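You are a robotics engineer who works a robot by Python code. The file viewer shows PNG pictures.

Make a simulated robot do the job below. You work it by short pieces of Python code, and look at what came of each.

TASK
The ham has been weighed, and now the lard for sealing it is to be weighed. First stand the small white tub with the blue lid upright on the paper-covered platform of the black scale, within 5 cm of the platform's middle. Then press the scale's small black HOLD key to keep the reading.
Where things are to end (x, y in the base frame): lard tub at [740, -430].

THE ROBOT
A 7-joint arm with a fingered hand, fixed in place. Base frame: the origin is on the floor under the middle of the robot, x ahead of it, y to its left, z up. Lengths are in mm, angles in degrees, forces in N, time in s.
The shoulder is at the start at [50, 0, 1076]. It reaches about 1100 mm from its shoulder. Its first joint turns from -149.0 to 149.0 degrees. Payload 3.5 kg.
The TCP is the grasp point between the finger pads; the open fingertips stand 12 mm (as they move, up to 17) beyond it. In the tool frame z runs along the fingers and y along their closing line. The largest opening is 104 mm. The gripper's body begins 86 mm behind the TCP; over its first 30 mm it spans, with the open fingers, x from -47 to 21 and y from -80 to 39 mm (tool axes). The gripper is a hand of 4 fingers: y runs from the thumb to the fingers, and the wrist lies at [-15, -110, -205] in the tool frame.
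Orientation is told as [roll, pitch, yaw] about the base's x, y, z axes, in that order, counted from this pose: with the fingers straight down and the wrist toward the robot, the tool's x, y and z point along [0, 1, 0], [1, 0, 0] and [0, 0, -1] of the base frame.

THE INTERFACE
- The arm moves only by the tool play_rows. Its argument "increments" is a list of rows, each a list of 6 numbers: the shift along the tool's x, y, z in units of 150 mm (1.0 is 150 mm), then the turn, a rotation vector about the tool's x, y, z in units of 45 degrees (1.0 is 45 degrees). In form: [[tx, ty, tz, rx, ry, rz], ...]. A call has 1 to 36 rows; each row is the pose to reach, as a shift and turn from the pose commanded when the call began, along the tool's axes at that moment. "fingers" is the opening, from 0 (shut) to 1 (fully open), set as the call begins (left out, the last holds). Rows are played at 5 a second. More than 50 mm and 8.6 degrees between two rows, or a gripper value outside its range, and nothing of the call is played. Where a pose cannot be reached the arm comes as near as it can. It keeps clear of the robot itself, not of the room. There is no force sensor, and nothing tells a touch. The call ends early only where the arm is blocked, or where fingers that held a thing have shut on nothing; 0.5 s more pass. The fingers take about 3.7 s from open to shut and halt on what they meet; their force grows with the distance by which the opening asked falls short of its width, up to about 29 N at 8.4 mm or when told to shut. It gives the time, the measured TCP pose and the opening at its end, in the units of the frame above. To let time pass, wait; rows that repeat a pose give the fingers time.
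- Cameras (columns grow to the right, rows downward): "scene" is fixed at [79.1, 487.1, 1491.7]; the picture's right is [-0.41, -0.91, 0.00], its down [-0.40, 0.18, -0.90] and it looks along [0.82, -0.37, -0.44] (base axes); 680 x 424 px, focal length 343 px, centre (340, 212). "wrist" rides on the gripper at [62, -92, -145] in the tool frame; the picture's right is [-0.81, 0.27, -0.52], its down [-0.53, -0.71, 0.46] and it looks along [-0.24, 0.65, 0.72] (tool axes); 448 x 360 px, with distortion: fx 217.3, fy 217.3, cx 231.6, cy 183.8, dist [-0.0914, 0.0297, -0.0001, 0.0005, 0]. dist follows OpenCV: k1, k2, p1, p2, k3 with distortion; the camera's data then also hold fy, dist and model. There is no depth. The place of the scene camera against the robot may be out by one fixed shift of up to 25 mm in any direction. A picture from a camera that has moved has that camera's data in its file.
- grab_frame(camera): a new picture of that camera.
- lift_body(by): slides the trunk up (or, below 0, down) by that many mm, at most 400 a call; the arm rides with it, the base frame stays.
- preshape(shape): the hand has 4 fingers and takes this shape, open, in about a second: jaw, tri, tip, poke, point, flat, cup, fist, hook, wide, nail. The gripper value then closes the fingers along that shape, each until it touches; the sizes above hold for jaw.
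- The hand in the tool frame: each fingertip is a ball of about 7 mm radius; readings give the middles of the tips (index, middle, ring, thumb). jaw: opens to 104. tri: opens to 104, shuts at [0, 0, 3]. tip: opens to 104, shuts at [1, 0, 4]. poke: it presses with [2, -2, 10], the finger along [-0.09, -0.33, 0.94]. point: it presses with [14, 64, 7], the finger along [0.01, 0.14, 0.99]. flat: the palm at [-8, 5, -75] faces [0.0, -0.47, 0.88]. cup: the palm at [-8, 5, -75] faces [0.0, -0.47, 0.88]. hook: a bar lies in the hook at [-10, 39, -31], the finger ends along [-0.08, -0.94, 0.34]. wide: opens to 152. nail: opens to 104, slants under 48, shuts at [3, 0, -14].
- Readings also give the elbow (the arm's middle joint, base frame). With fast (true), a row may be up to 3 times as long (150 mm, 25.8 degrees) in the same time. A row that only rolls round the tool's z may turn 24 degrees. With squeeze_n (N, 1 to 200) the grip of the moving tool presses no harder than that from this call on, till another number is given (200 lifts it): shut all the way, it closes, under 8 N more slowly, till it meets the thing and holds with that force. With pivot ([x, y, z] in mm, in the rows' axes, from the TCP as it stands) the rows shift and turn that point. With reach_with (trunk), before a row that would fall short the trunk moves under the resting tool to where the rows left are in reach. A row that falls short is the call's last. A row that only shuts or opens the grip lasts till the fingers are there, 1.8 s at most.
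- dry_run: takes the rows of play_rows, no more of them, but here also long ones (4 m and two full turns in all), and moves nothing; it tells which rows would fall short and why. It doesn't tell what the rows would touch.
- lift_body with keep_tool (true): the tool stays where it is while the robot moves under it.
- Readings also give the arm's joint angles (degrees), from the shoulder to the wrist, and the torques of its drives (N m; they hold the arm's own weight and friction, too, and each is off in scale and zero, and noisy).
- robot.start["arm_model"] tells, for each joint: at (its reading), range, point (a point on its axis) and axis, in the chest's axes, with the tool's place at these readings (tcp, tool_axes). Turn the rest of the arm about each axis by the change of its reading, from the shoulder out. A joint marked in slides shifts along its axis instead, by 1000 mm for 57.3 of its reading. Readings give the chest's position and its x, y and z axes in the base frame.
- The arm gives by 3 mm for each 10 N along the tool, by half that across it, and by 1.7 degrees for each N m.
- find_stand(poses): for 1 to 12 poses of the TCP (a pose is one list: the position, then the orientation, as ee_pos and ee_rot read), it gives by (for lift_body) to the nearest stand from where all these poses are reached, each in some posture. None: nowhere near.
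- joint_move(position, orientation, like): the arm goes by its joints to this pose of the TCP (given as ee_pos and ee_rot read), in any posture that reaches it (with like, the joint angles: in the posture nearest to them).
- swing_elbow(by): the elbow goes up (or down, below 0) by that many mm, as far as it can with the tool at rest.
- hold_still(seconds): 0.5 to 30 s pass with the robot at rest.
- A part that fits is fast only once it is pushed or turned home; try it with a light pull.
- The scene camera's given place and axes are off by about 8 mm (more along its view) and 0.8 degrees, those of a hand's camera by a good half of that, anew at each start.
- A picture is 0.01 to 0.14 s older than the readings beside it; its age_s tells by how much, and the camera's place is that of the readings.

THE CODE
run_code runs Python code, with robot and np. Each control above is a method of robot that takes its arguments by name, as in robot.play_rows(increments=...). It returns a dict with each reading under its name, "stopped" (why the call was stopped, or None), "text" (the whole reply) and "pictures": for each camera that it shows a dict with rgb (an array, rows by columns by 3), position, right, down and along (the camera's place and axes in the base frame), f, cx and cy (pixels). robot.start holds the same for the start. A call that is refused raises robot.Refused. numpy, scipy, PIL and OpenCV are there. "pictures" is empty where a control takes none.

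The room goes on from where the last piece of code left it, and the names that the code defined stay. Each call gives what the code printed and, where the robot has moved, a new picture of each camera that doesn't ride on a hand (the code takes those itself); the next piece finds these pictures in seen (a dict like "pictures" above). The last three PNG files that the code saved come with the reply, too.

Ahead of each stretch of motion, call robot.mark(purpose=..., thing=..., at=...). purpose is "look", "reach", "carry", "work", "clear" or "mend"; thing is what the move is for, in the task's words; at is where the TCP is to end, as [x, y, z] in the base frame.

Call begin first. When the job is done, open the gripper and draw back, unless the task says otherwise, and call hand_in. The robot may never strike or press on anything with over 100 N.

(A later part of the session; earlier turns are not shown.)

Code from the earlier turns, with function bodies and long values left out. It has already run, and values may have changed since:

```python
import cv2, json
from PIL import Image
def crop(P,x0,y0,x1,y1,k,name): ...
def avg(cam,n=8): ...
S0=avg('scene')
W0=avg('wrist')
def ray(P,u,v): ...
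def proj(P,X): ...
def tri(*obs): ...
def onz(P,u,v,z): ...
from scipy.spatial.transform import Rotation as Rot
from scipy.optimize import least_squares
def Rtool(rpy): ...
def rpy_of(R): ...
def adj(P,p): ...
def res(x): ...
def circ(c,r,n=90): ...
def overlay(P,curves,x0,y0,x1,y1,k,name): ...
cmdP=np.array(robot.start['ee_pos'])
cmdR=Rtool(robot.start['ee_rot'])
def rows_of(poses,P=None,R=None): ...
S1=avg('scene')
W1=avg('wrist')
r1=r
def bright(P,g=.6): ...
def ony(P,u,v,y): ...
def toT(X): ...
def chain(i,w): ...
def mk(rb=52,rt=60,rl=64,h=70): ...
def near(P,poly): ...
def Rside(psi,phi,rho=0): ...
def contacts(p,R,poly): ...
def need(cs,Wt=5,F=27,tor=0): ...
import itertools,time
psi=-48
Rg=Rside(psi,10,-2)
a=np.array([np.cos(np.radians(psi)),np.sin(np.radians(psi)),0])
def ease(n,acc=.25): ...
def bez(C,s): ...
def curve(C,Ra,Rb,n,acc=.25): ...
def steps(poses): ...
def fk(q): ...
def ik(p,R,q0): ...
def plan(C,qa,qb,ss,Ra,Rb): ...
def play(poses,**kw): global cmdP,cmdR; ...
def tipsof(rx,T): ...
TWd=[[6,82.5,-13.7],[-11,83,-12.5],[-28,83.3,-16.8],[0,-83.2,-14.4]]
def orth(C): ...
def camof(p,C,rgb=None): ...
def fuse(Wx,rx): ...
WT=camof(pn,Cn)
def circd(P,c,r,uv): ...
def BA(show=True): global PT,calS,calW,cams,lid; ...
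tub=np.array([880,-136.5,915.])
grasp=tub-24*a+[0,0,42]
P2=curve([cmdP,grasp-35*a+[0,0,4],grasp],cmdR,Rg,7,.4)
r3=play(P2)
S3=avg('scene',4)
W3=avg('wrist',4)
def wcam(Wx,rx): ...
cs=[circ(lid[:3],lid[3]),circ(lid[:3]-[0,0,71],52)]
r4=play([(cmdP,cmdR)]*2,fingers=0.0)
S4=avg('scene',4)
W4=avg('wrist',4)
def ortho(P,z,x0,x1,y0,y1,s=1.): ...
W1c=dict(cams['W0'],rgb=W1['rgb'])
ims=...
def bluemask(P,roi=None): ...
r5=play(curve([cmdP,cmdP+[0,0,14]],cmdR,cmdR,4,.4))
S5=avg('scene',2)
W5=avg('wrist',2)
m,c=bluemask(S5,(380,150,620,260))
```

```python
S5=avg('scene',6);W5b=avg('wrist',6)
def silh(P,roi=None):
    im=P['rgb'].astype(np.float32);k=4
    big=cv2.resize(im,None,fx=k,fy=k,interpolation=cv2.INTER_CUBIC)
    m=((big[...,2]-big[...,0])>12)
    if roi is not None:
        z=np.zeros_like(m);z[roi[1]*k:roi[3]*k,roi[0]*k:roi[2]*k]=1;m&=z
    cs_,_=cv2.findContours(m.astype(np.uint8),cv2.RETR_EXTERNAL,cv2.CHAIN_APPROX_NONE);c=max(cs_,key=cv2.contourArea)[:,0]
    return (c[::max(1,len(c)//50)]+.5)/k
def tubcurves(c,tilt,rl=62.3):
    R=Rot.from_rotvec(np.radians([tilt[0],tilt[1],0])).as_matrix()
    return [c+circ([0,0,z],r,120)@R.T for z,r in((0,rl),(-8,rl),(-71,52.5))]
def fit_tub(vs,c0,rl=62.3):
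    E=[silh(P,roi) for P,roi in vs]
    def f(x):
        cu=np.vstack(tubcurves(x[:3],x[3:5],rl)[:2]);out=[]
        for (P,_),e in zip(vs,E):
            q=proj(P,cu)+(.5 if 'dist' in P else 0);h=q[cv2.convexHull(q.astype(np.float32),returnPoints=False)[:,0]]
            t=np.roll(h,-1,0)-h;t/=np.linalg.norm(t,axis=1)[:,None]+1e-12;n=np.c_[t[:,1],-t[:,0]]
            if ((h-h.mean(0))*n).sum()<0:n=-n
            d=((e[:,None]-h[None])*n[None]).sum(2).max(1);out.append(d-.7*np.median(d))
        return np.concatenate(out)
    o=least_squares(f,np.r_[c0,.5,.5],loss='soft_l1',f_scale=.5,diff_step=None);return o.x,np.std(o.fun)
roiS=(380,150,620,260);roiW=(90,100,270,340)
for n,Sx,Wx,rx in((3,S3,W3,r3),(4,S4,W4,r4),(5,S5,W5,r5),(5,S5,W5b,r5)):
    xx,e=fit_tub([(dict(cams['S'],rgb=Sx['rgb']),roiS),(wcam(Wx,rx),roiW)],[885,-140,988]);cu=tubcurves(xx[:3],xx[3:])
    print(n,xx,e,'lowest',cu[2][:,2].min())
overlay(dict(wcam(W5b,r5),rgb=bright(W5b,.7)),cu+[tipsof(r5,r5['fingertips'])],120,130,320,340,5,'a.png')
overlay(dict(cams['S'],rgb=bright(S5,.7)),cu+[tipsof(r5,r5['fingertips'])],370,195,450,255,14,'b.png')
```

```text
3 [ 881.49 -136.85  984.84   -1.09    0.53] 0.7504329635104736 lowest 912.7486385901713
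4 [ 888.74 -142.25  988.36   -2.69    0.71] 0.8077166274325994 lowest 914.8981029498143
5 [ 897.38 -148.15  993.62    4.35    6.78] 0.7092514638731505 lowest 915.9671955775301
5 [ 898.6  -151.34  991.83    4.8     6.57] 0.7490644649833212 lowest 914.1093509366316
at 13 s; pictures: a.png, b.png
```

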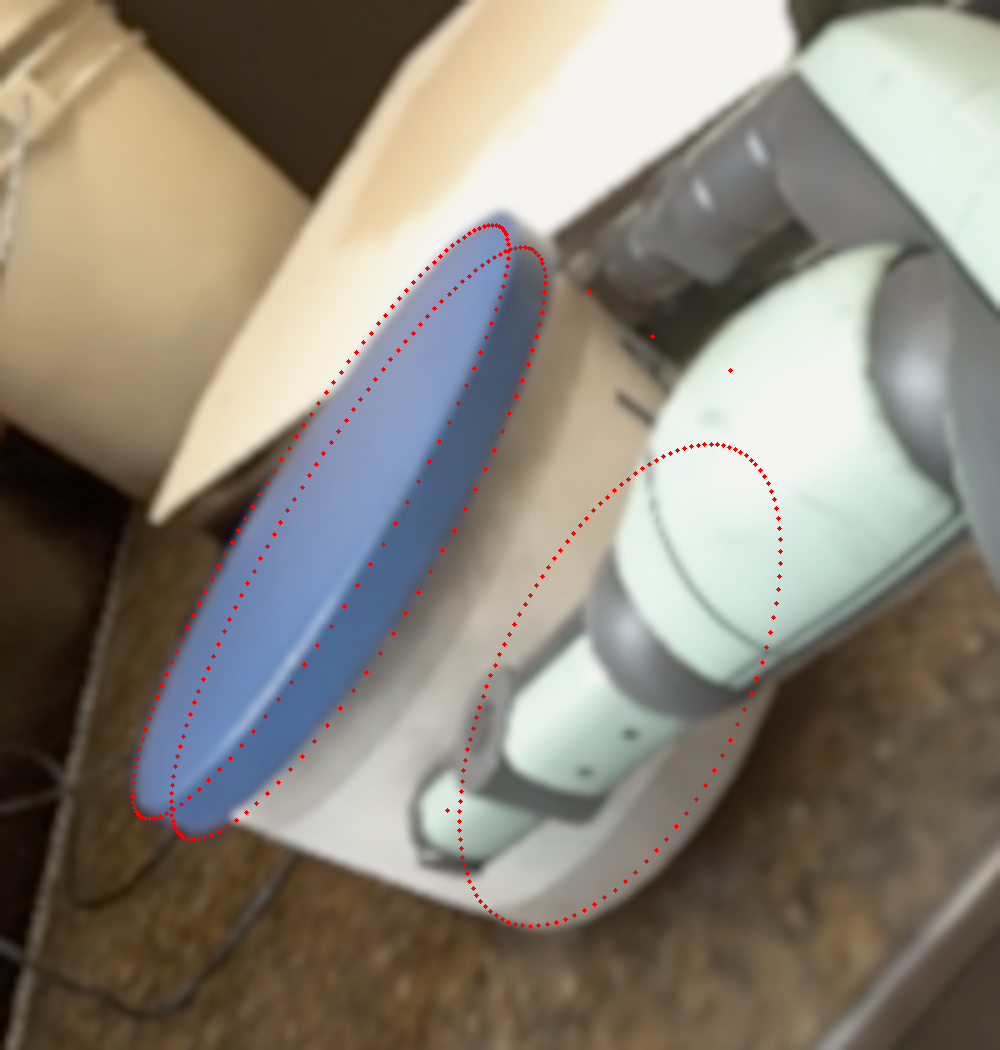

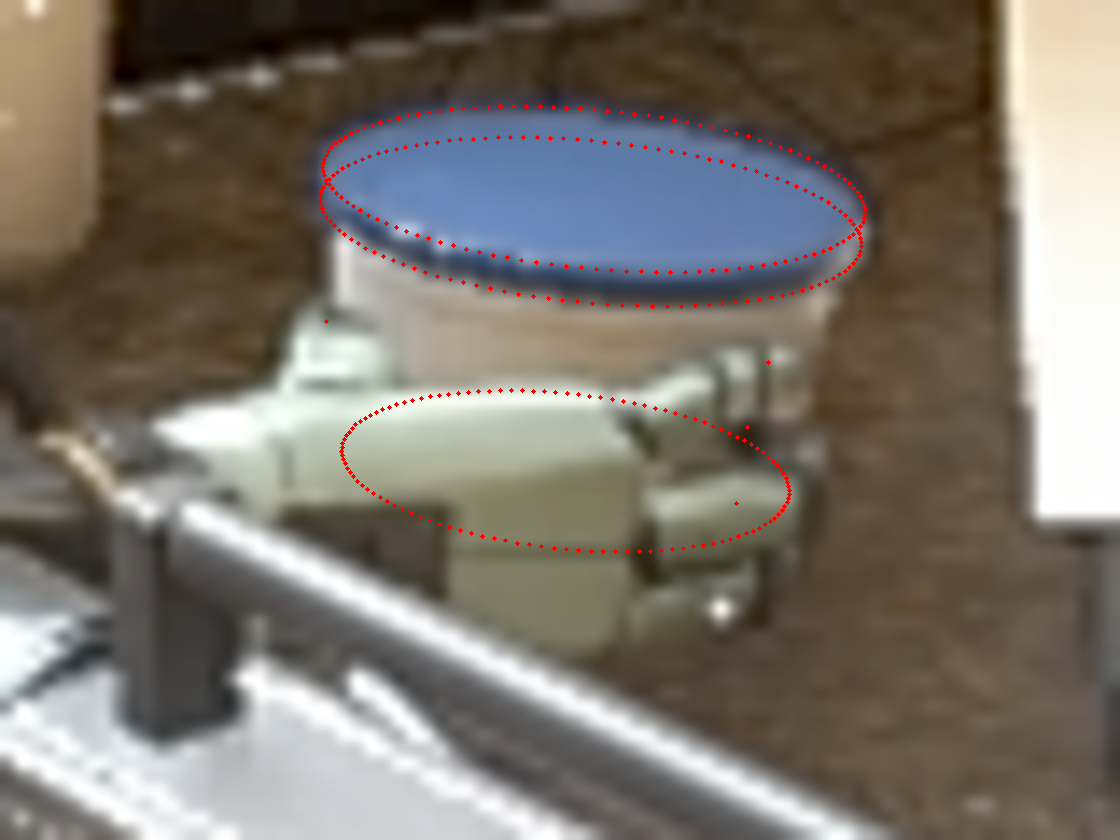

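```python
r6=play(curve([cmdP,cmdP+[0,0,8]],cmdR,Rside(psi,6,-2),4,.4))
S6=avg('scene',3);W6=avg('wrist',3)
xx,e=fit_tub([(dict(cams['S'],rgb=S6['rgb']),roiS),(wcam(W6,r6),roiW)],[895,-150,1000]);cu=tubcurves(xx[:3],xx[3:]);print(xx,e,'lowest',cu[2][:,2].min())
Image.fromarray(np.hstack([bright(W5b,.7)[130:340,110:320],bright(W6,.7)[130:340,110:320]])).resize((1680,840),Image.BICUBIC).save('a.png')
overlay(dict(cams['S'],rgb=bright(S6,.7)),cu+[tipsof(r6,r6['fingertips'])],370,190,450,250,14,'b.png')
```

```text
time_s: 14.7
ee_pos: [864.4, -117.8, 977.7]
ee_rot: [83.8, -2.0, -137.6]
grip_width: 92.3
shape: wide
fingertips: [[5.8, 46.4, 6.2], [-10.3, 45.0, 4.2], [-27.2, 45.0, -0.2], [0.3, -50.3, 4.3]]
joint angles: [-8.0, 83.0, 12.0, 9.3, 94.2, 92.5, 1.8]
joint torques: [-0.35, 23.65, -5.66, -3.92, -1.85, 0.17, 0.21]
elbow: [712.0, 91.6, 993.6]
joints allow a turn about the tool's z of: [170.0, -170.0]
trunk travel left (down, up): [-561.0, 149.0]
chest position: [0.6, 0.9, 1075.6]
chest axes: [[1.0, 0.0, -0.0003], [0.0, 1.0, -0.0005], [0.0003, 0.0005, 1.0]]
[ 901.21 -149.49  997.36    9.7    10.57] 0.80411996346404 lowest 915.5726569449382
at 15 s; pictures: scene, a.png, b.png
```

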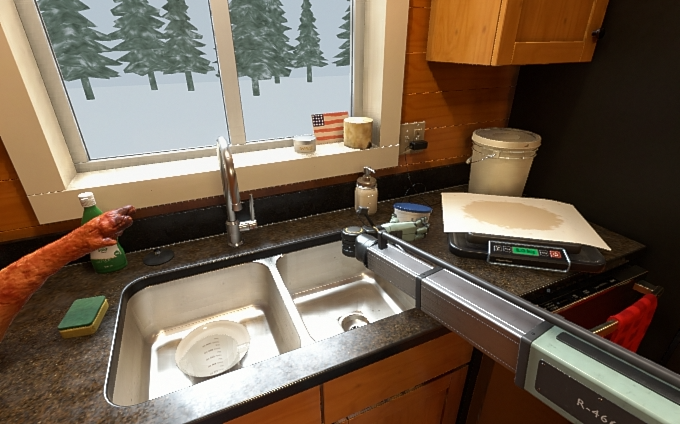

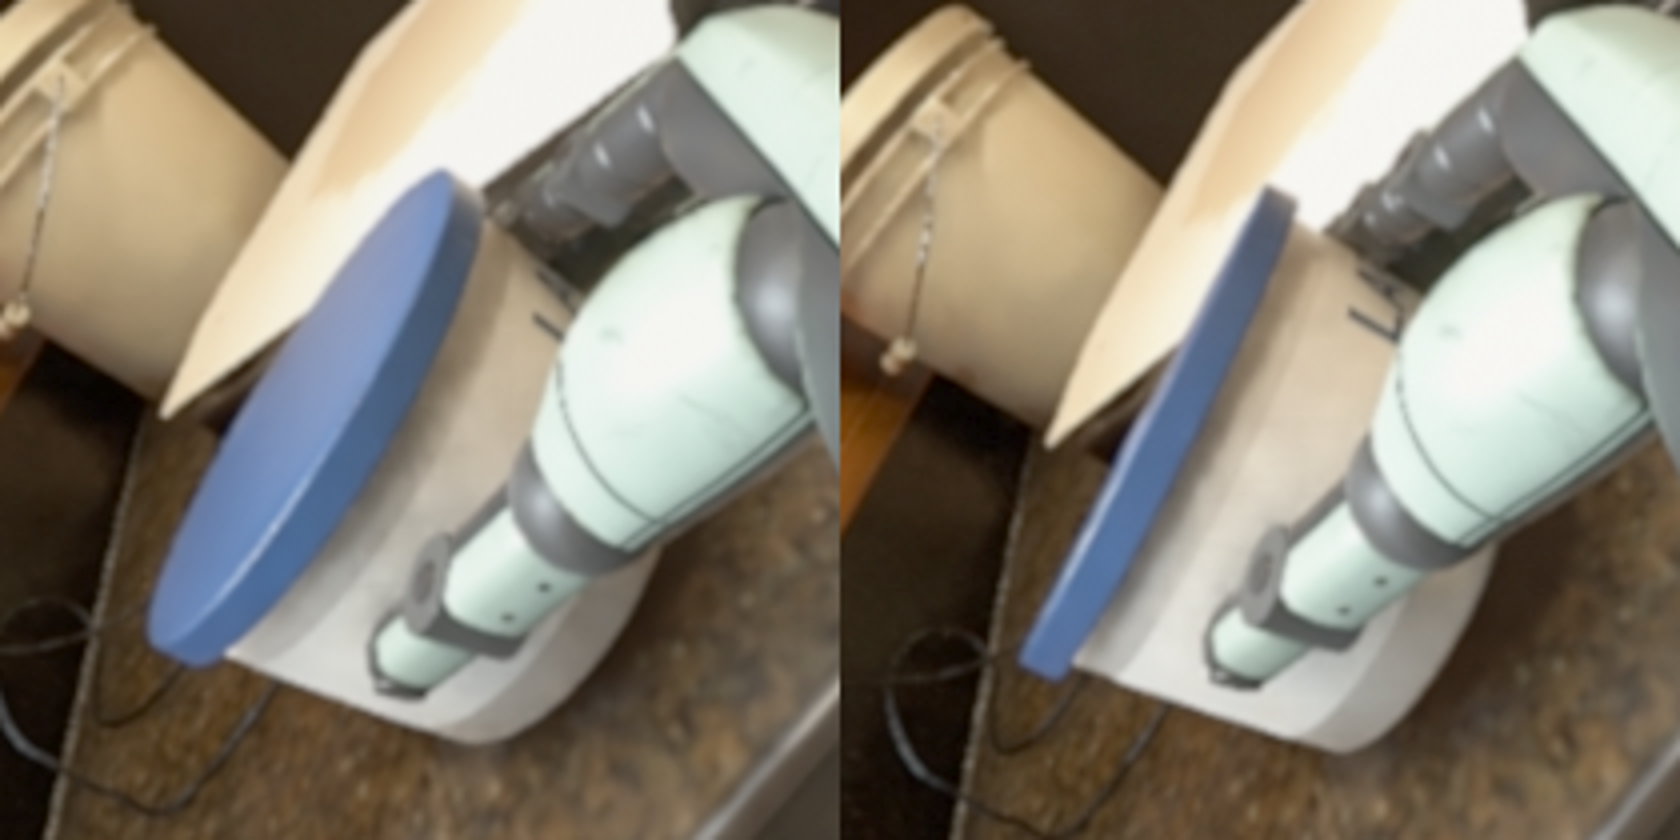

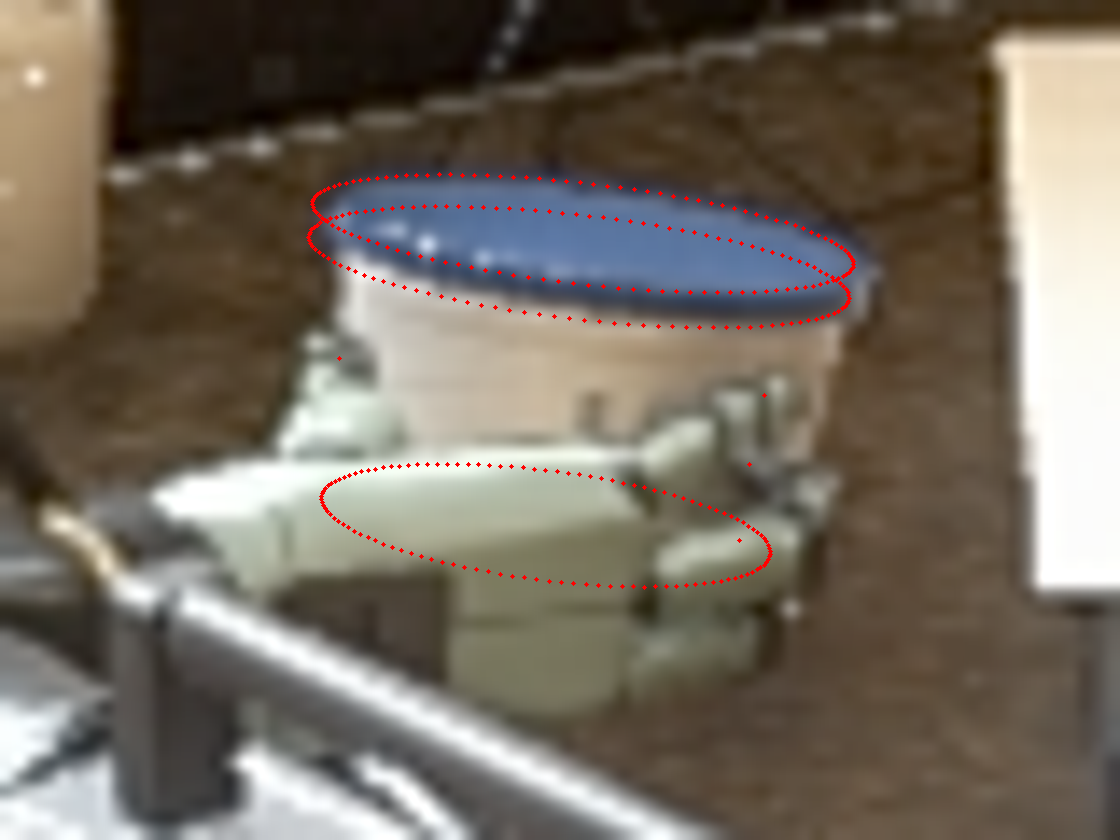

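```python
overlay(dict(cams['S'],rgb=bright(S1,.45)),[tipsof(r1,TWd)],570,125,630,180,18,'a.png')
overlay(dict(cams['S'],rgb=bright(S0,.45)),[tipsof(robot.start,robot.start['fingertips'])],570,125,630,180,18,'b.png')
ims=[]
for Sx,rx in((S3,r3),(S4,r4)):
    overlay(dict(cams['S'],rgb=bright(Sx,.55)),[tipsof(rx,rx['fingertips'])],405,215,445,252,20,'t.png');ims.append(np.array(Image.open('t.png')))
Image.fromarray(np.hstack(ims)).save('t.png')
```

```text
at 15 s; pictures: a.png, b.png, t.png
```

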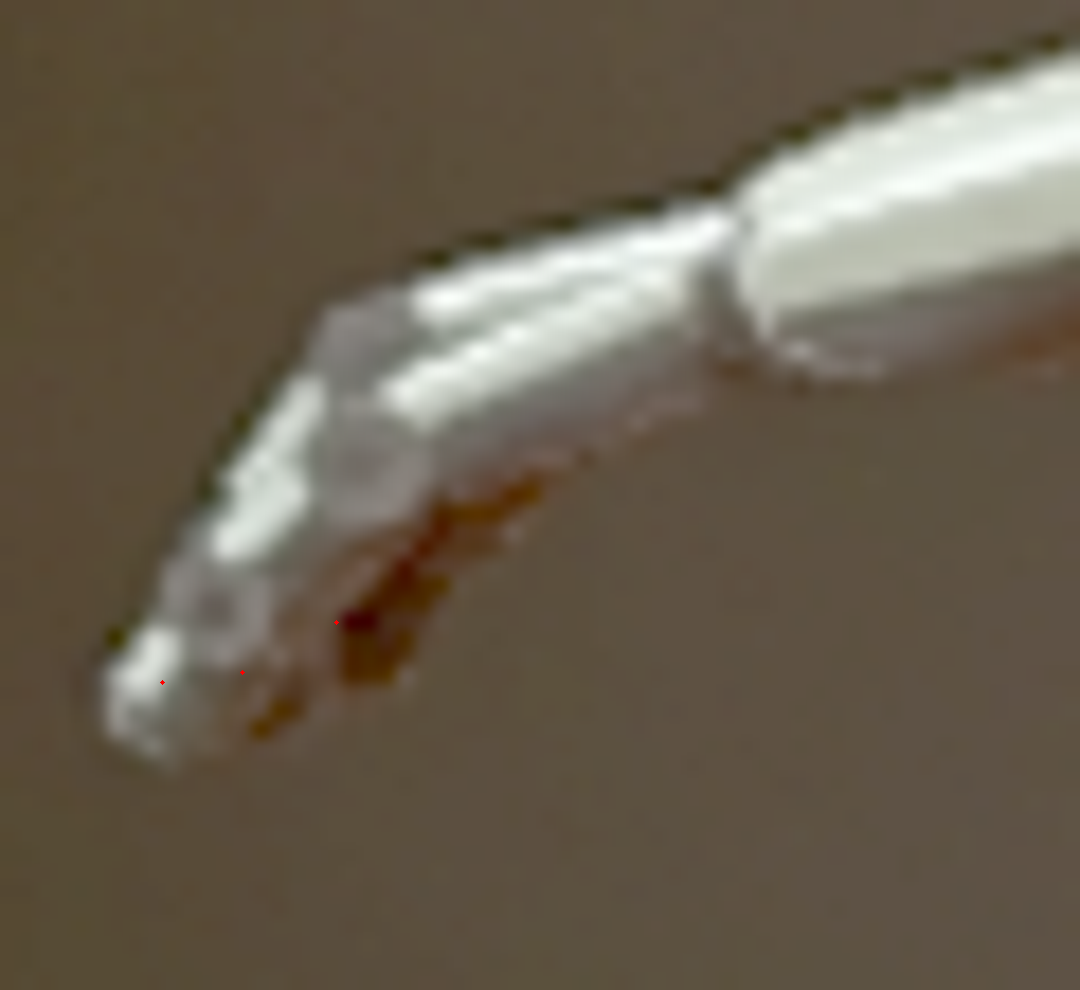

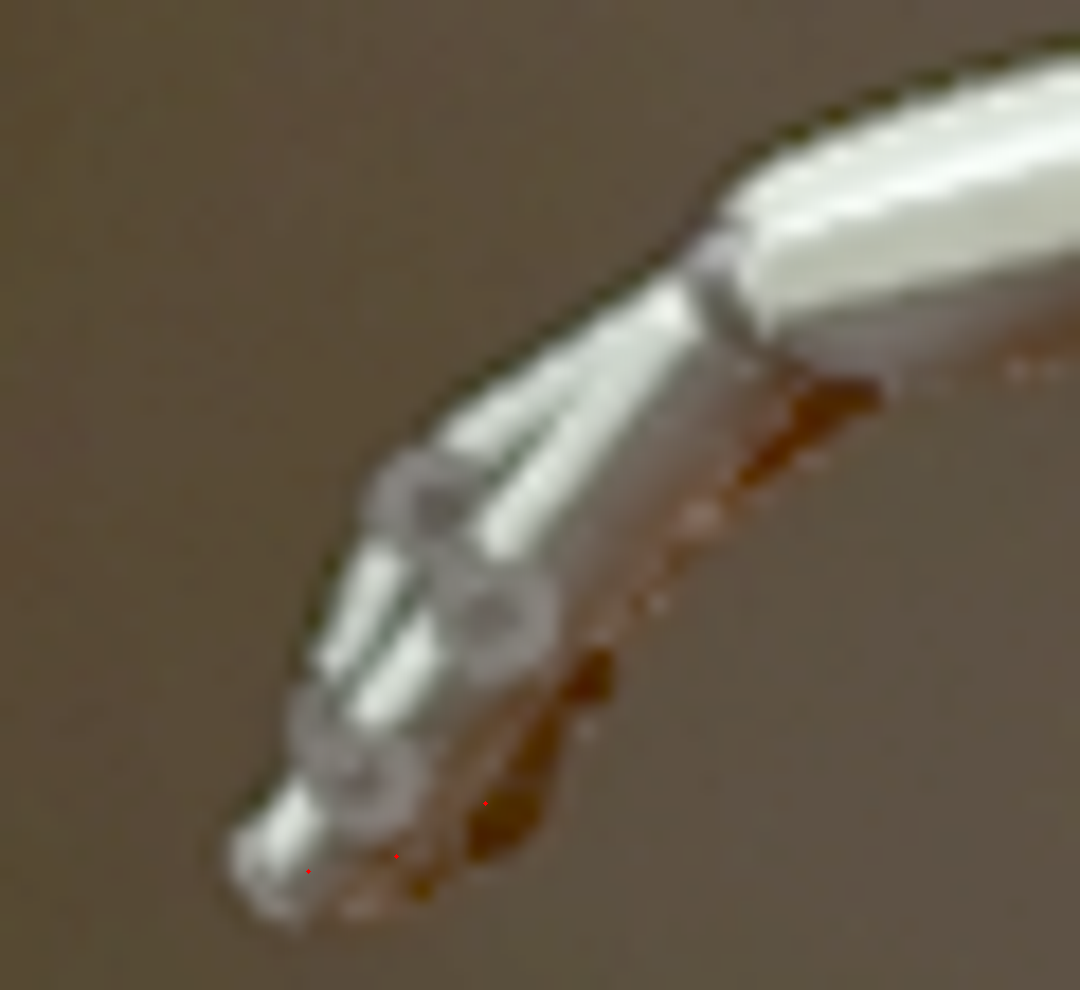

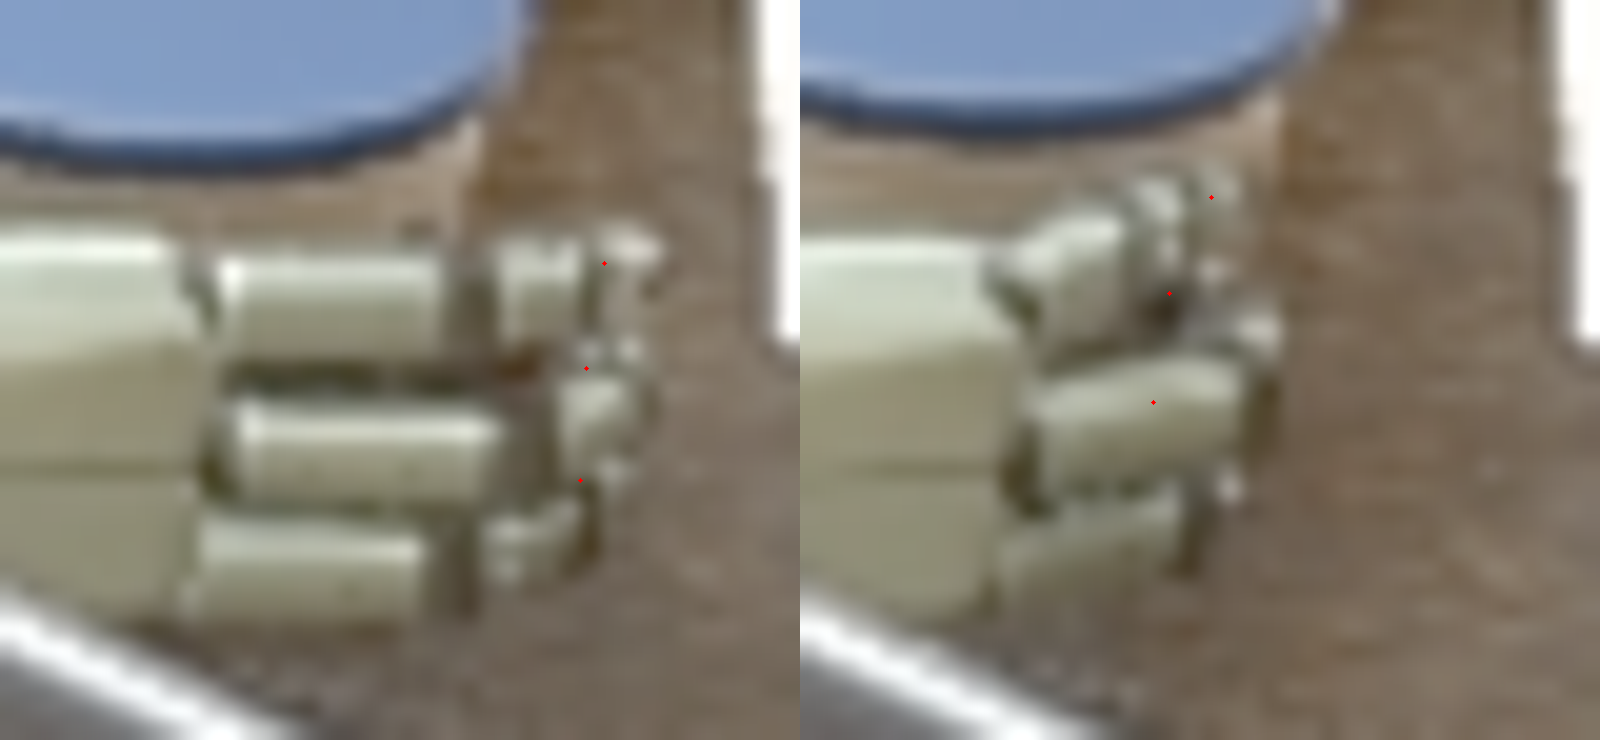

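```python
Rs=Rtool(robot.start['ee_rot']);Ps=np.array(robot.start['ee_pos'])
for n,(u,v,xt) in dict(j_iPIP=(490,615,17),j_iDIP=(358,778,14),j_itip=(295,872,6),j_mPIP=(435,508,-4),j_mDIP=(345,725,-5),j_mtip=(385,872,-11),
   w_iPIP=(365,460,17),w_iDIP=(213,608,14),w_itip=(160,710,6),w_mPIP=(375,350,-4),w_mDIP=(255,560,-5),w_mtip=(250,695,-11),mcp=(755,300,20)).items():
    print(n,Rs.T@(ony(cams['S'],570+u/18,125+v/18,-337.2+xt)-Ps))
wt=adj(WT,calW)
def onx(P,u,v,x_):
    o,d=ray(P,u-.5,v-.5);return o+d*(x_-o[0])/d[0]
for x_ in(8,10): print('thumb IP jaw',onx(wt,180+268/8,220+500/8,x_),'wide',onx(wt,180+298/8,240+490/8,x_),'grip',onx(wt,100+460/4,100+705/4,x_))
ims=[]
for Wx,rx in((W0,robot.start),(W4,r4),(W6,r6)):
    overlay(dict(wt,rgb=bright(Wx,.55)),[np.array(rx['fingertips'])],190,250,250,320,9,'t.png');A_=np.array(Image.open('t.png'))
    overlay(dict(wt,rgb=bright(Wx,.55)),[np.array(rx['fingertips'])],225,145,285,205,9,'t.png');ims.append(np.vstack([np.array(Image.open('t.png')),A_]))
Image.fromarray(np.hstack(ims)).save('t.png')
```

```text
j_iPIP [ 17.    42.1  -36.22]
j_iDIP [ 14.    51.97 -12.04]
j_itip [ 6.   59.77  4.09]
j_mPIP [ -4.    63.32 -40.87]
j_mDIP [ -5.    65.7  -11.86]
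j_mtip [-11.    58.63   6.34]
w_iPIP [ 17.    61.49 -50.09]
w_iDIP [ 14.    74.87 -27.08]
w_itip [  6.    81.74 -10.46]
w_mPIP [ -4.    76.08 -57.56]
w_mDIP [ -5.    82.51 -28.61]
w_mtip [-11.    81.21 -10.21]
mcp [ 20.    24.64 -79.19]
thumb IP jaw [  8.   -51.58 -17.09] wide [  8.   -64.14 -30.9 ] grip [  8.   -47.23 -16.14]
thumb IP jaw [ 10.   -53.   -21.85] wide [ 10.   -65.12 -35.17] grip [ 10.   -48.8  -20.93]
at 15 s; pictures: t.png
```

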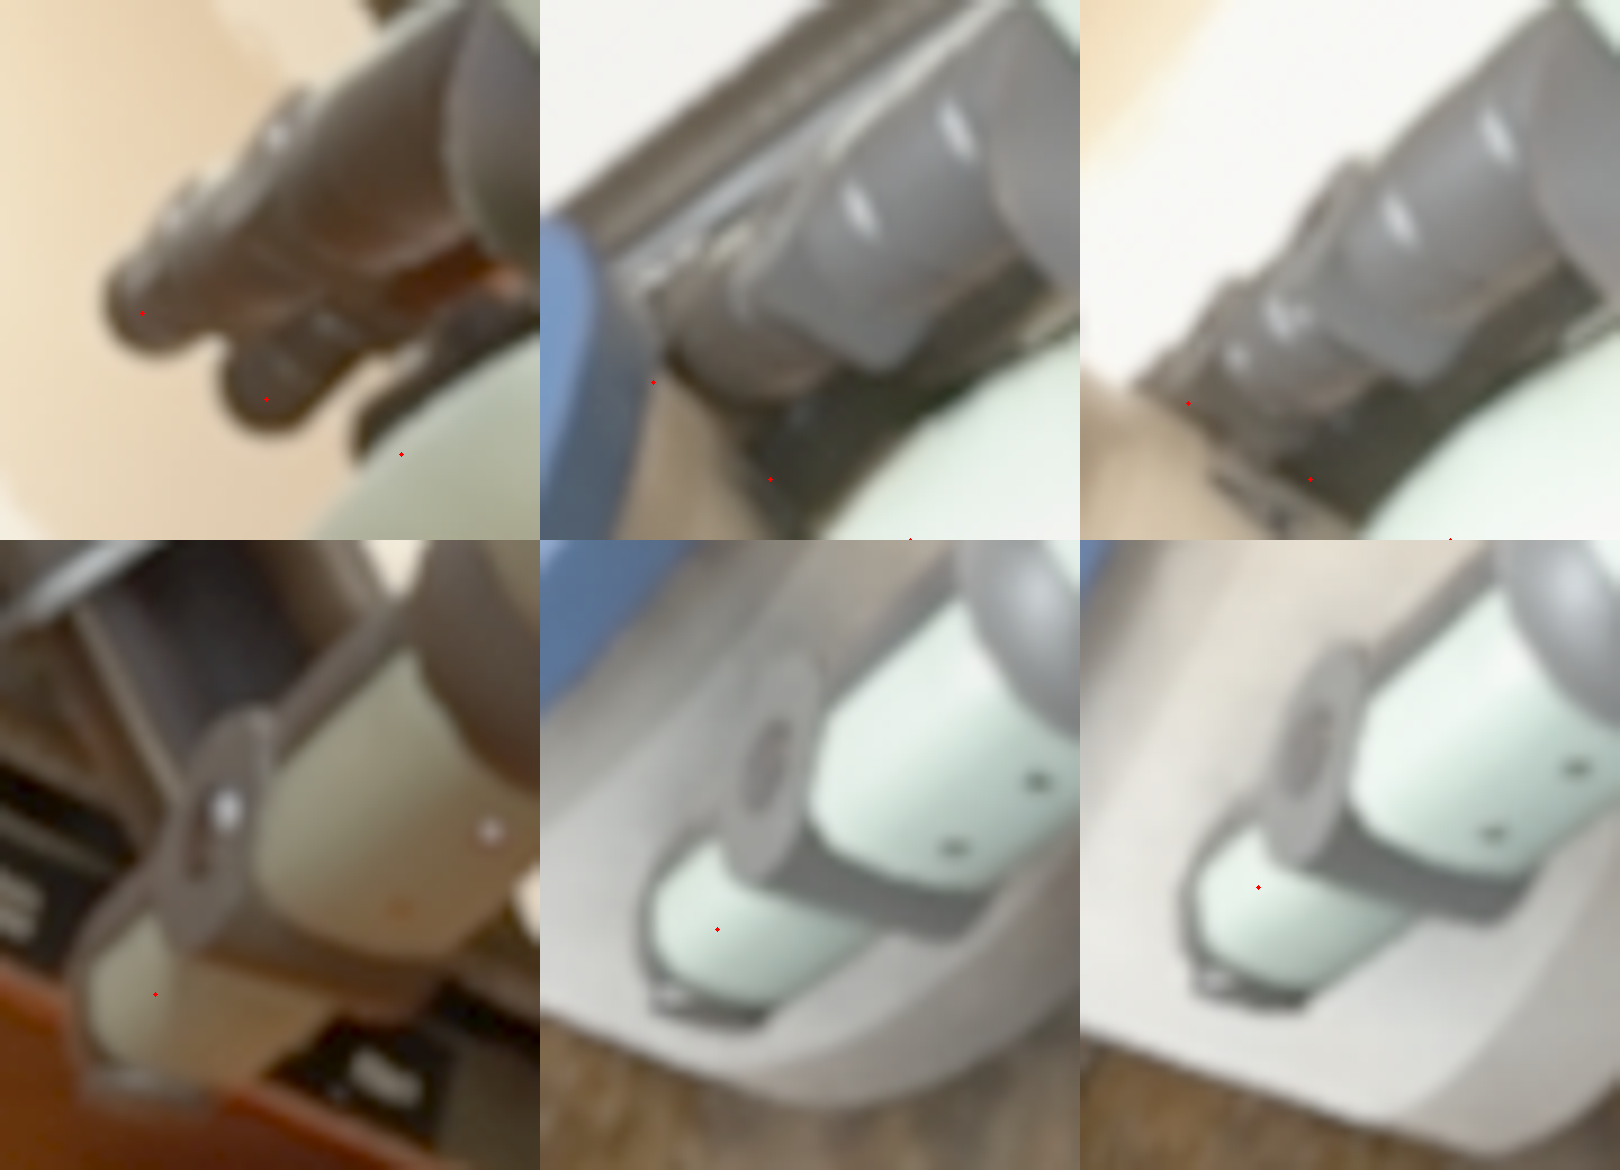

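```python
def unwrap(P,xx,a0=100,a1=200):
    R=Rot.from_rotvec(np.radians([xx[3],xx[4],0])).as_matrix()
    A,H=np.meshgrid(np.radians(np.arange(a0,a1,.2)),np.arange(0,71,.2));r=57.5-(H-8)*5.5/63
    X=xx[:3]+np.stack([r*np.cos(A),r*np.sin(A),-H],-1).reshape(-1,3)@R.T
    uv=(proj(P,X)-(0 if 'dist' in P else .5)).reshape(*A.shape,2).astype(np.float32)
    im=cv2.remap(bright(P,.7),uv[...,0],uv[...,1],cv2.INTER_CUBIC);im[:12,::50]=(255,0,0);return im
x3=np.array([880,-136.5,986.2,0,0]);x4=np.array([888.8,-143.5,987,-.8,0]);x5=np.array([898,-150,992.7,5.3,6.4]);x6=np.array([902,-150.5,997,10.3,10.3])
Image.fromarray(np.vstack([np.hstack([unwrap(cams['S'],x3),unwrap(cams['W2'],x3),unwrap(wcam(W3,r3),x3)]),
 np.hstack([unwrap(wcam(W4,r4),x4),unwrap(wcam(W5b,r5),x5),unwrap(wcam(W6,r6),x6)]),
 np.hstack([unwrap(dict(cams['S'],rgb=s_['rgb']),x_) for s_,x_ in((S4,x4),(S5,x5),(S6,x6))])])).save('a.png')
```

```text
at 15 s; pictures: a.png
```

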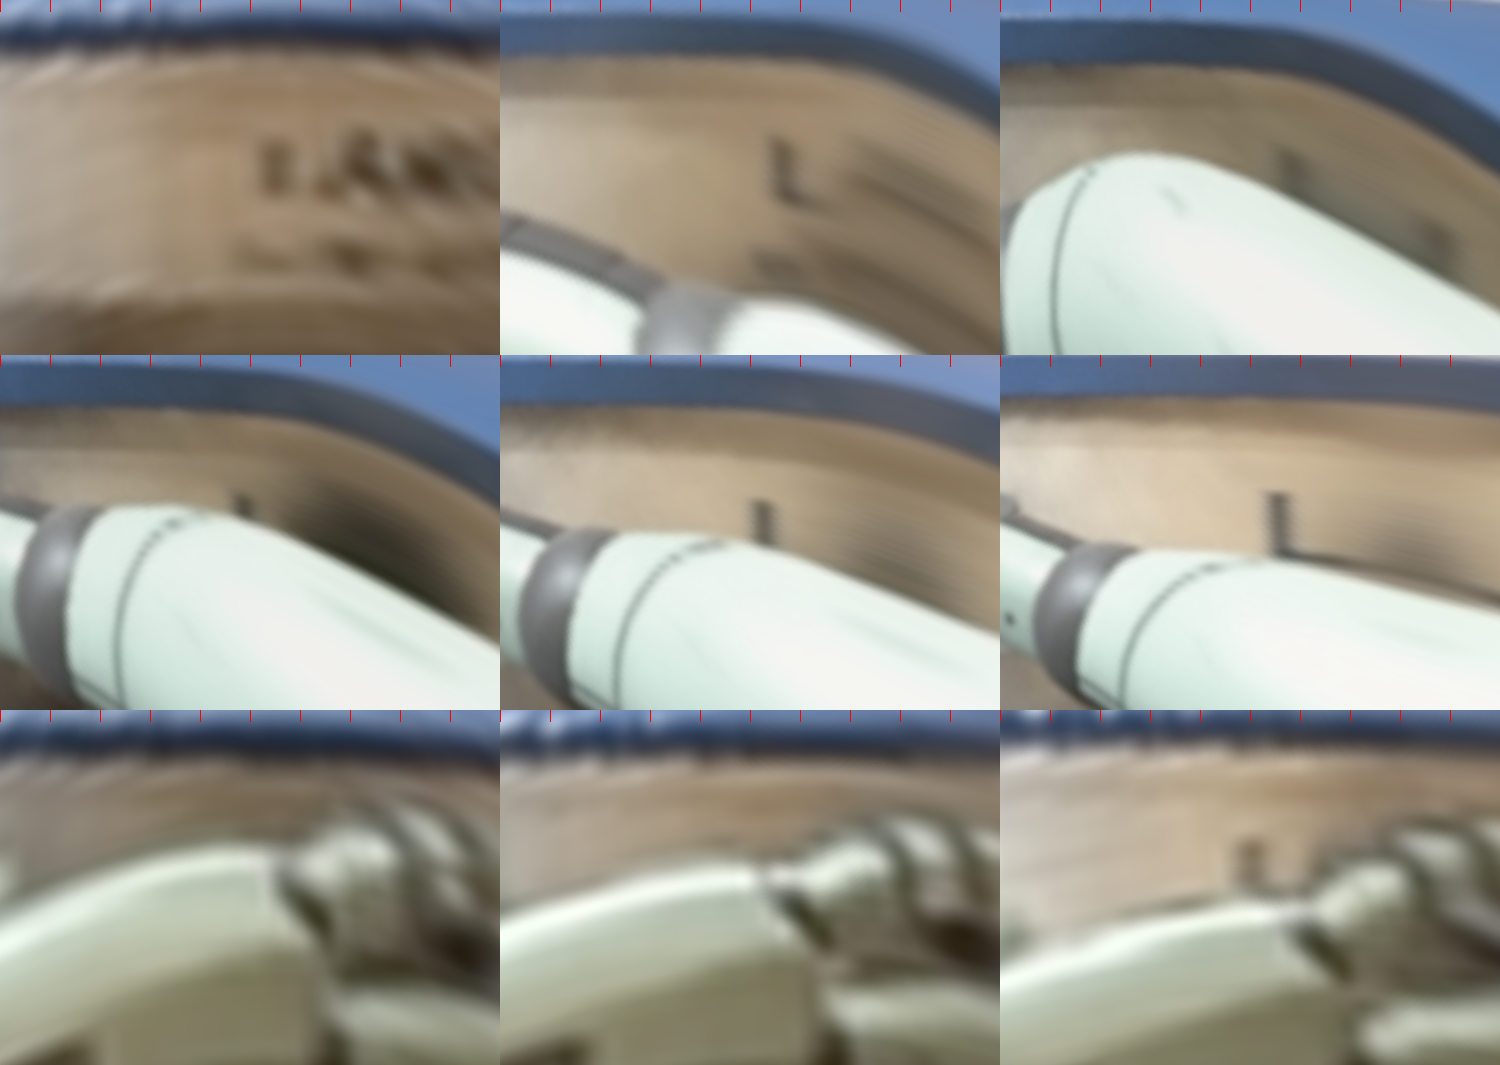

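```python
G={0:([[25,-79],[61.5,-51.5],[75,-29],[82.5,-13.5]],[[25,-79],[42,-36.5],[52,-12.5],[59,3.]],[[25,-79],[35.3,-34.5],[41.2,-9.3],[45,7.]]),
   1:([[29,-77],[76,-59],[83,-30.5],[83,-12.5]],[[29,-77],[63.3,-42],[65.5,-13],[59,4.]],[[29,-77],[57,-37],[55,-10],[45,4.2]]),
   2:([[24,-80],[60,-54],[74.5,-32],[83,-16.8]],[[24,-80],[42,-38.5],[52.7,-15],[60,0.]],[[24,-80],[38,-37],[43,-15],[45,0.]]),
   3:([[-23,-92],[-44,-53],[-64,-29],[-83.2,-14.4]],[[-23,-92],[-41,-50],[-52.3,-19.5],[-60,2.]],[[-23,-92],[-35,-48],[-42,-17],[-45,5.]])}
def chain(i,w):
    A,B,C=map(np.array,G[i])
    yz=B+(A-B)*(w-104)/48 if w>104 else B+(C-B)*(104-w)/28
    xs=[[12,9,7,6],[-11]*4,[-35,-31,-29,-28],[0]*4][i]
    J=np.c_[xs,yz];t=np.linspace(0,3,61);P=np.stack([np.interp(t,range(4),J[:,k]) for k in range(3)],1)
    return P,np.interp(t,range(4),[15,12,8.7,8] if i==3 else [8.5,7.7,6.9,6.5])
poly=np.array([[0,0],[52,0],[57.5,63],[62.3,63],[62.3,71],[0,71]],float)
def balanced(p,R):
    p=np.array(p,float);yh=R[:,1]*[1,1,0];yh/=np.linalg.norm(yh)
    for _ in range(3):
        c=contacts(p,R,poly)
        if not c:return None,p
        w=[x[3] for x in c[0]];e=(max(w[:3])-2-w[3])
        if abs(e)<=1:break
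        p=p+yh*e/5
    return c,p
def rep(tag,p,R):
    c,p=balanced(p,R)
    if not c:return None
    w=[x[3] for x in c[0]];cs_=c[0]
    return (round(need(cs_,Wt=5.2,tor=2),2),tag,p.round(1).tolist(),round(c[1]),[(int(x[3]),int(x[4]),int(x[0][2])) for x in cs_])
print(rep('now',[-34,0,40.5],Rside(0,10,-2)));print(rep('first',[-23,0,40.5],Rside(0,10,-2)))
out=[rep((phi,rho),[-d,0,h],Rside(0,phi,rho)) for phi,rho,d,h in itertools.product([0,6],[-5,0,6],[0,5,10,15,20],[44,50])]
for o_ in sorted([o for o in out if o])[:30]:print(o_)
print('top')
out=[rep(b,[5,0,h],Rside(0,90)@Rot.from_euler('x',b,degrees=True).as_matrix()) for b,h in itertools.product([-12,-8,-4,0,4],[50,54,58,62,66])]
for o_ in sorted([o for o in out if o])[:10]:print(o_)
```

```text
(0.75, 'now', [-34.0, 0.0, 40.5], 8, [(97, 60, 48), (90, 60, 31), (75, 60, 15), (94, 60, 38)])
(0.59, 'first', [-23.0, -0.4, 40.5], 8, [(106, 47, 50), (99, 60, 31), (88, 60, 15), (104, 57, 39)])
(0.56, (0, -5), [0.0, 2.6, 44.0], 3, [(134, 28, 63), (113, 60, 39), (116, 33, 19), (132, 29, 40)])
(0.56, (0, 0), [-20.0, 0.0, 44.0], 0, [(108, 48, 51), (104, 60, 33), (97, 56, 16), (106, 54, 44)])
(0.56, (0, 0), [-15.0, 0.4, 44.0], 0, [(112, 43, 51), (107, 60, 33), (104, 44, 15), (110, 48, 44)])
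(0.57, (0, -5), [-15.0, 0.0, 44.0], 3, [(113, 43, 56), (106, 60, 38), (98, 49, 20), (111, 47, 39)])
(0.58, (0, -5), [-20.0, -0.4, 44.0], 3, [(109, 48, 56), (103, 60, 38), (93, 59, 21), (107, 54, 39)])
(0.58, (0, -5), [-5.0, 1.0, 44.0], 3, [(126, 30, 63), (110, 60, 39), (110, 36, 19), (124, 34, 40)])
(0.59, (0, 6), [-20.0, 1.2, 44.0], -2, [(108, 49, 45), (108, 60, 27), (105, 51, 10), (106, 54, 50)])
(0.59, (0, 6), [-15.0, 1.4, 44.0], -2, [(112, 44, 45), (110, 60, 27), (109, 46, 10), (110, 48, 50)])
(0.6, (0, -5), [-10.0, 0.0, 44.0], 3, [(119, 32, 63), (107, 60, 38), (104, 39, 20), (117, 39, 39)])
(0.6, (0, -5), [-5.0, 0.0, 50.0], 9, [(131, 34, 63), (109, 60, 44), (109, 36, 25), (130, 33, 46)])
(0.6, (0, -5), [0.0, 2.2, 50.0], 9, [(139, 30, 63), (113, 60, 45), (117, 32, 25), (137, 27, 46)])
(0.6, (0, 0), [0.0, 3.8, 44.0], 0, [(129, 32, 52), (116, 60, 33), (121, 33, 14), (128, 29, 44)])
(0.6, (0, 6), [-10.0, 2.2, 44.0], -2, [(117, 39, 45), (113, 60, 26), (115, 41, 9), (114, 41, 50)])
(0.6, (6, 0), [-20.0, 0.0, 44.0], 9, [(108, 46, 52), (103, 60, 33), (95, 60, 16), (107, 53, 45)])
(0.61, (0, 0), [-10.0, 1.0, 44.0], 0, [(117, 38, 51), (109, 60, 33), (108, 40, 15), (115, 39, 44)])
(0.61, (0, 0), [-5.0, 2.4, 44.0], 0, [(123, 35, 52), (113, 60, 33), (115, 36, 15), (121, 34, 44)])
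(0.61, (6, 0), [-15.0, 0.4, 44.0], 9, [(113, 41, 53), (106, 60, 33), (100, 50, 16), (111, 46, 46)])
(0.62, (6, 6), [-20.0, 1.0, 44.0], 4, [(108, 47, 46), (106, 60, 27), (101, 57, 10), (107, 53, 51)])
(0.63, (0, -5), [-10.0, -1.2, 50.0], 9, [(125, 37, 63), (106, 60, 44), (102, 40, 26), (123, 38, 45)])
(0.63, (6, -5), [-20.0, -3.2, 50.0], 17, [(116, 46, 63), (99, 60, 44), (88, 60, 27), (112, 51, 46)])
(0.63, (6, -5), [-5.0, 0.0, 44.0], 11, [(131, 30, 63), (108, 60, 38), (106, 37, 22), (128, 33, 43)])
(0.63, (6, -5), [-0.0, 1.6, 44.0], 11, [(139, 27, 63), (111, 60, 38), (113, 34, 22), (138, 27, 45)])
(0.63, (6, 6), [-15.0, 1.6, 44.0], 4, [(113, 43, 46), (110, 60, 27), (107, 49, 11), (111, 46, 52)])
(0.64, (0, -5), [-20.0, -2.6, 50.0], 9, [(115, 47, 63), (99, 60, 44), (90, 60, 27), (112, 52, 45)])
(0.64, (0, -5), [-15.0, -2.2, 50.0], 9, [(119, 43, 63), (102, 60, 44), (94, 52, 26), (117, 44, 45)])
(0.64, (0, 6), [-5.0, 3.2, 44.0], -2, [(123, 35, 45), (116, 60, 26), (121, 37, 9), (121, 35, 50)])
(0.64, (6, -5), [-10.0, -1.4, 50.0], 17, [(126, 36, 65), (105, 60, 44), (99, 44, 27), (123, 38, 48)])
(0.65, (0, 0), [-15.0, -0.4, 50.0], 6, [(115, 35, 63), (106, 60, 39), (103, 44, 21), (113, 46, 50)])
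(0.65, (0, 0), [0.0, 3.4, 50.0], 6, [(135, 27, 63), (115, 60, 39), (121, 33, 20), (135, 27, 50)])
(0.65, (6, -5), [-15.0, -2.6, 50.0], 17, [(120, 41, 63), (101, 60, 44), (92, 56, 27), (118, 43, 47)])
top
(0.83, 0, [5.0, 2.0, 62.0], 59, [(130, 53, 71), (127, 60, 65), (122, 53, 71), (129, 52, 71)])
(0.88, -4, [5.0, 4.0, 62.0], 56, [(130, 59, 71), (131, 60, 71), (122, 59, 71), (130, 47, 71)])
(0.88, 0, [5.0, 1.4, 66.0], 63, [(126, 56, 71), (125, 60, 69), (118, 56, 71), (125, 55, 71)])
(0.98, 0, [5.0, 3.2, 58.0], 56, [(134, 49, 71), (128, 60, 63), (127, 50, 71), (134, 48, 71)])
(0.98, 4, [5.0, 0.0, 66.0], 57, [(126, 51, 71), (123, 60, 63), (118, 51, 71), (123, 59, 71)])
(1.01, 4, [5.0, 0.6, 58.0], 48, [(133, 43, 71), (120, 53, 63), (125, 43, 71), (132, 53, 71)])
(1.03, -4, [5.0, 3.2, 66.0], 59, [(126, 60, 71), (127, 60, 71), (117, 60, 71), (126, 51, 71)])
(1.03, -4, [5.0, 5.2, 58.0], 53, [(135, 56, 71), (133, 60, 69), (127, 56, 71), (135, 43, 71)])
(1.04, 4, [5.0, 0.0, 62.0], 53, [(129, 47, 71), (121, 58, 63), (121, 47, 71), (127, 56, 71)])
(1.16, 4, [5.0, 2.0, 54.0], 44, [(137, 39, 71), (120, 48, 63), (130, 40, 71), (136, 49, 71)])
at 15 s; pictures: none, as the robot has not moved
```

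```python
robot.mark(purpose='mend',thing='lard tub',at=[882,-137,963])
r7=play(curve([cmdP,grasp+[0,0,1]],cmdR,Rside(psi,8,-2),5,.4))
S7=avg('scene',3);W7=avg('wrist',3)
r8=play([(cmdP,cmdR)],fingers=0.85)
S8=avg('scene',4);W8=avg('wrist',4)
def tubnow(Sx,Wx,rx,c0,roi=roiS):
    xx,e=fit_tub([(dict(cams['S'],rgb=Sx['rgb']),roi),(wcam(Wx,rx),roiW)],c0);cu=tubcurves(xx[:3],xx[3:]);print('tub',xx,round(e,2),'lowest',cu[2][:,2].min().round(1));return xx,cu
x7,cu=tubnow(S7,W7,r7,[890,-146,986]);x8,cu=tubnow(S8,W8,r8,[890,-146,986])
for Sx in (S0,S3,S4,S7,S8):
    m,c=bluemask(Sx,(380,150,620,260));print(c,onz(cams['S'],*c,985)+[2.3,-1.9,0])
Image.fromarray(np.hstack([bright(W7,.7)[130:340,110:320],bright(W8,.7)[130:340,110:320]])).resize((1680,840),Image.BICUBIC).save('a.png')
overlay(dict(wcam(W8,r8),rgb=bright(W8,.7)),cu+[tipsof(r8,r8['fingertips'])],120,130,320,340,5,'b.png')
```

```text
time_s: 16.4
ee_pos: [863.7, -120.4, 956.2]
ee_rot: [82.1, -2.2, -137.7]
grip_width: 39.5
shape: wide
fingertips: [[5.5, 30.0, 4.9], [-11.4, 33.4, 3.0], [-27.4, 38.7, -0.1], [1.1, -22.1, 4.3]]
joint angles: [-8.0, 81.9, 12.0, 9.4, 95.5, 92.3, 1.8]
joint torques: [0.85, 20.48, -6.23, -3.95, -1.19, 0.21, -0.01]
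elbow: [712.2, 94.2, 978.2]
joints allow a turn about the tool's z of: [170.0, -170.0]
trunk travel left (down, up): [-561.0, 149.0]
chest position: [0.3, 1.0, 1075.6]
chest axes: [[1.0, 0.0, 0.0], [0.0, 1.0, -0.0006], [0.0, 0.0006, 1.0]]
stopped in row 5: the held thing left the tool; the commanded pose is now the measured one
RESYNC stopped in row 5: the held thing left the tool; the commanded pose is now the measured one
time_s: 17.6
ee_pos: [863.6, -120.7, 956.3]
ee_rot: [82.1, -2.2, -137.7]
grip_width: 129.0
shape: wide
fingertips: [[6.4, 71.2, -4.4], [-10.7, 72.4, -3.9], [-26.4, 71.8, -6.8], [0.0, -72.4, -5.5]]
joint angles: [-8.0, 81.9, 12.0, 9.4, 95.5, 92.3, 1.8]
joint torques: [-0.27, 20.53, -5.53, -2.94, -1.18, 0.03, -0.03]
elbow: [710.3, 90.0, 980.8]
joints allow a turn about the tool's z of: [170.0, -170.0]
trunk travel left (down, up): [-561.0, 149.0]
chest position: [0.2, 0.9, 1075.6]
chest axes: [[1.0, 0.0, 0.0001], [0.0, 1.0, -0.0005], [-0.0001, 0.0005, 1.0]]
tub [ 898.75 -152.64  991.51   -3.27   -0.02] 1.56 lowest 917.6
tub [ 904.5  -154.67  991.19   -2.64   -1.45] 1.54 lowest 917.5
[411.49 213.64] [ 880.  -136.5  985. ]
[411.49 213.65] [ 879.9 -136.5  985. ]
[412.15 211.99] [ 888.9 -145.3  985. ]
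[415.28 209.08] [ 902.5 -167.2  985. ]
[414.88 208.36] [ 907.5 -169.2  985. ]
at 18 s; pictures: scene, a.png, b.png
```

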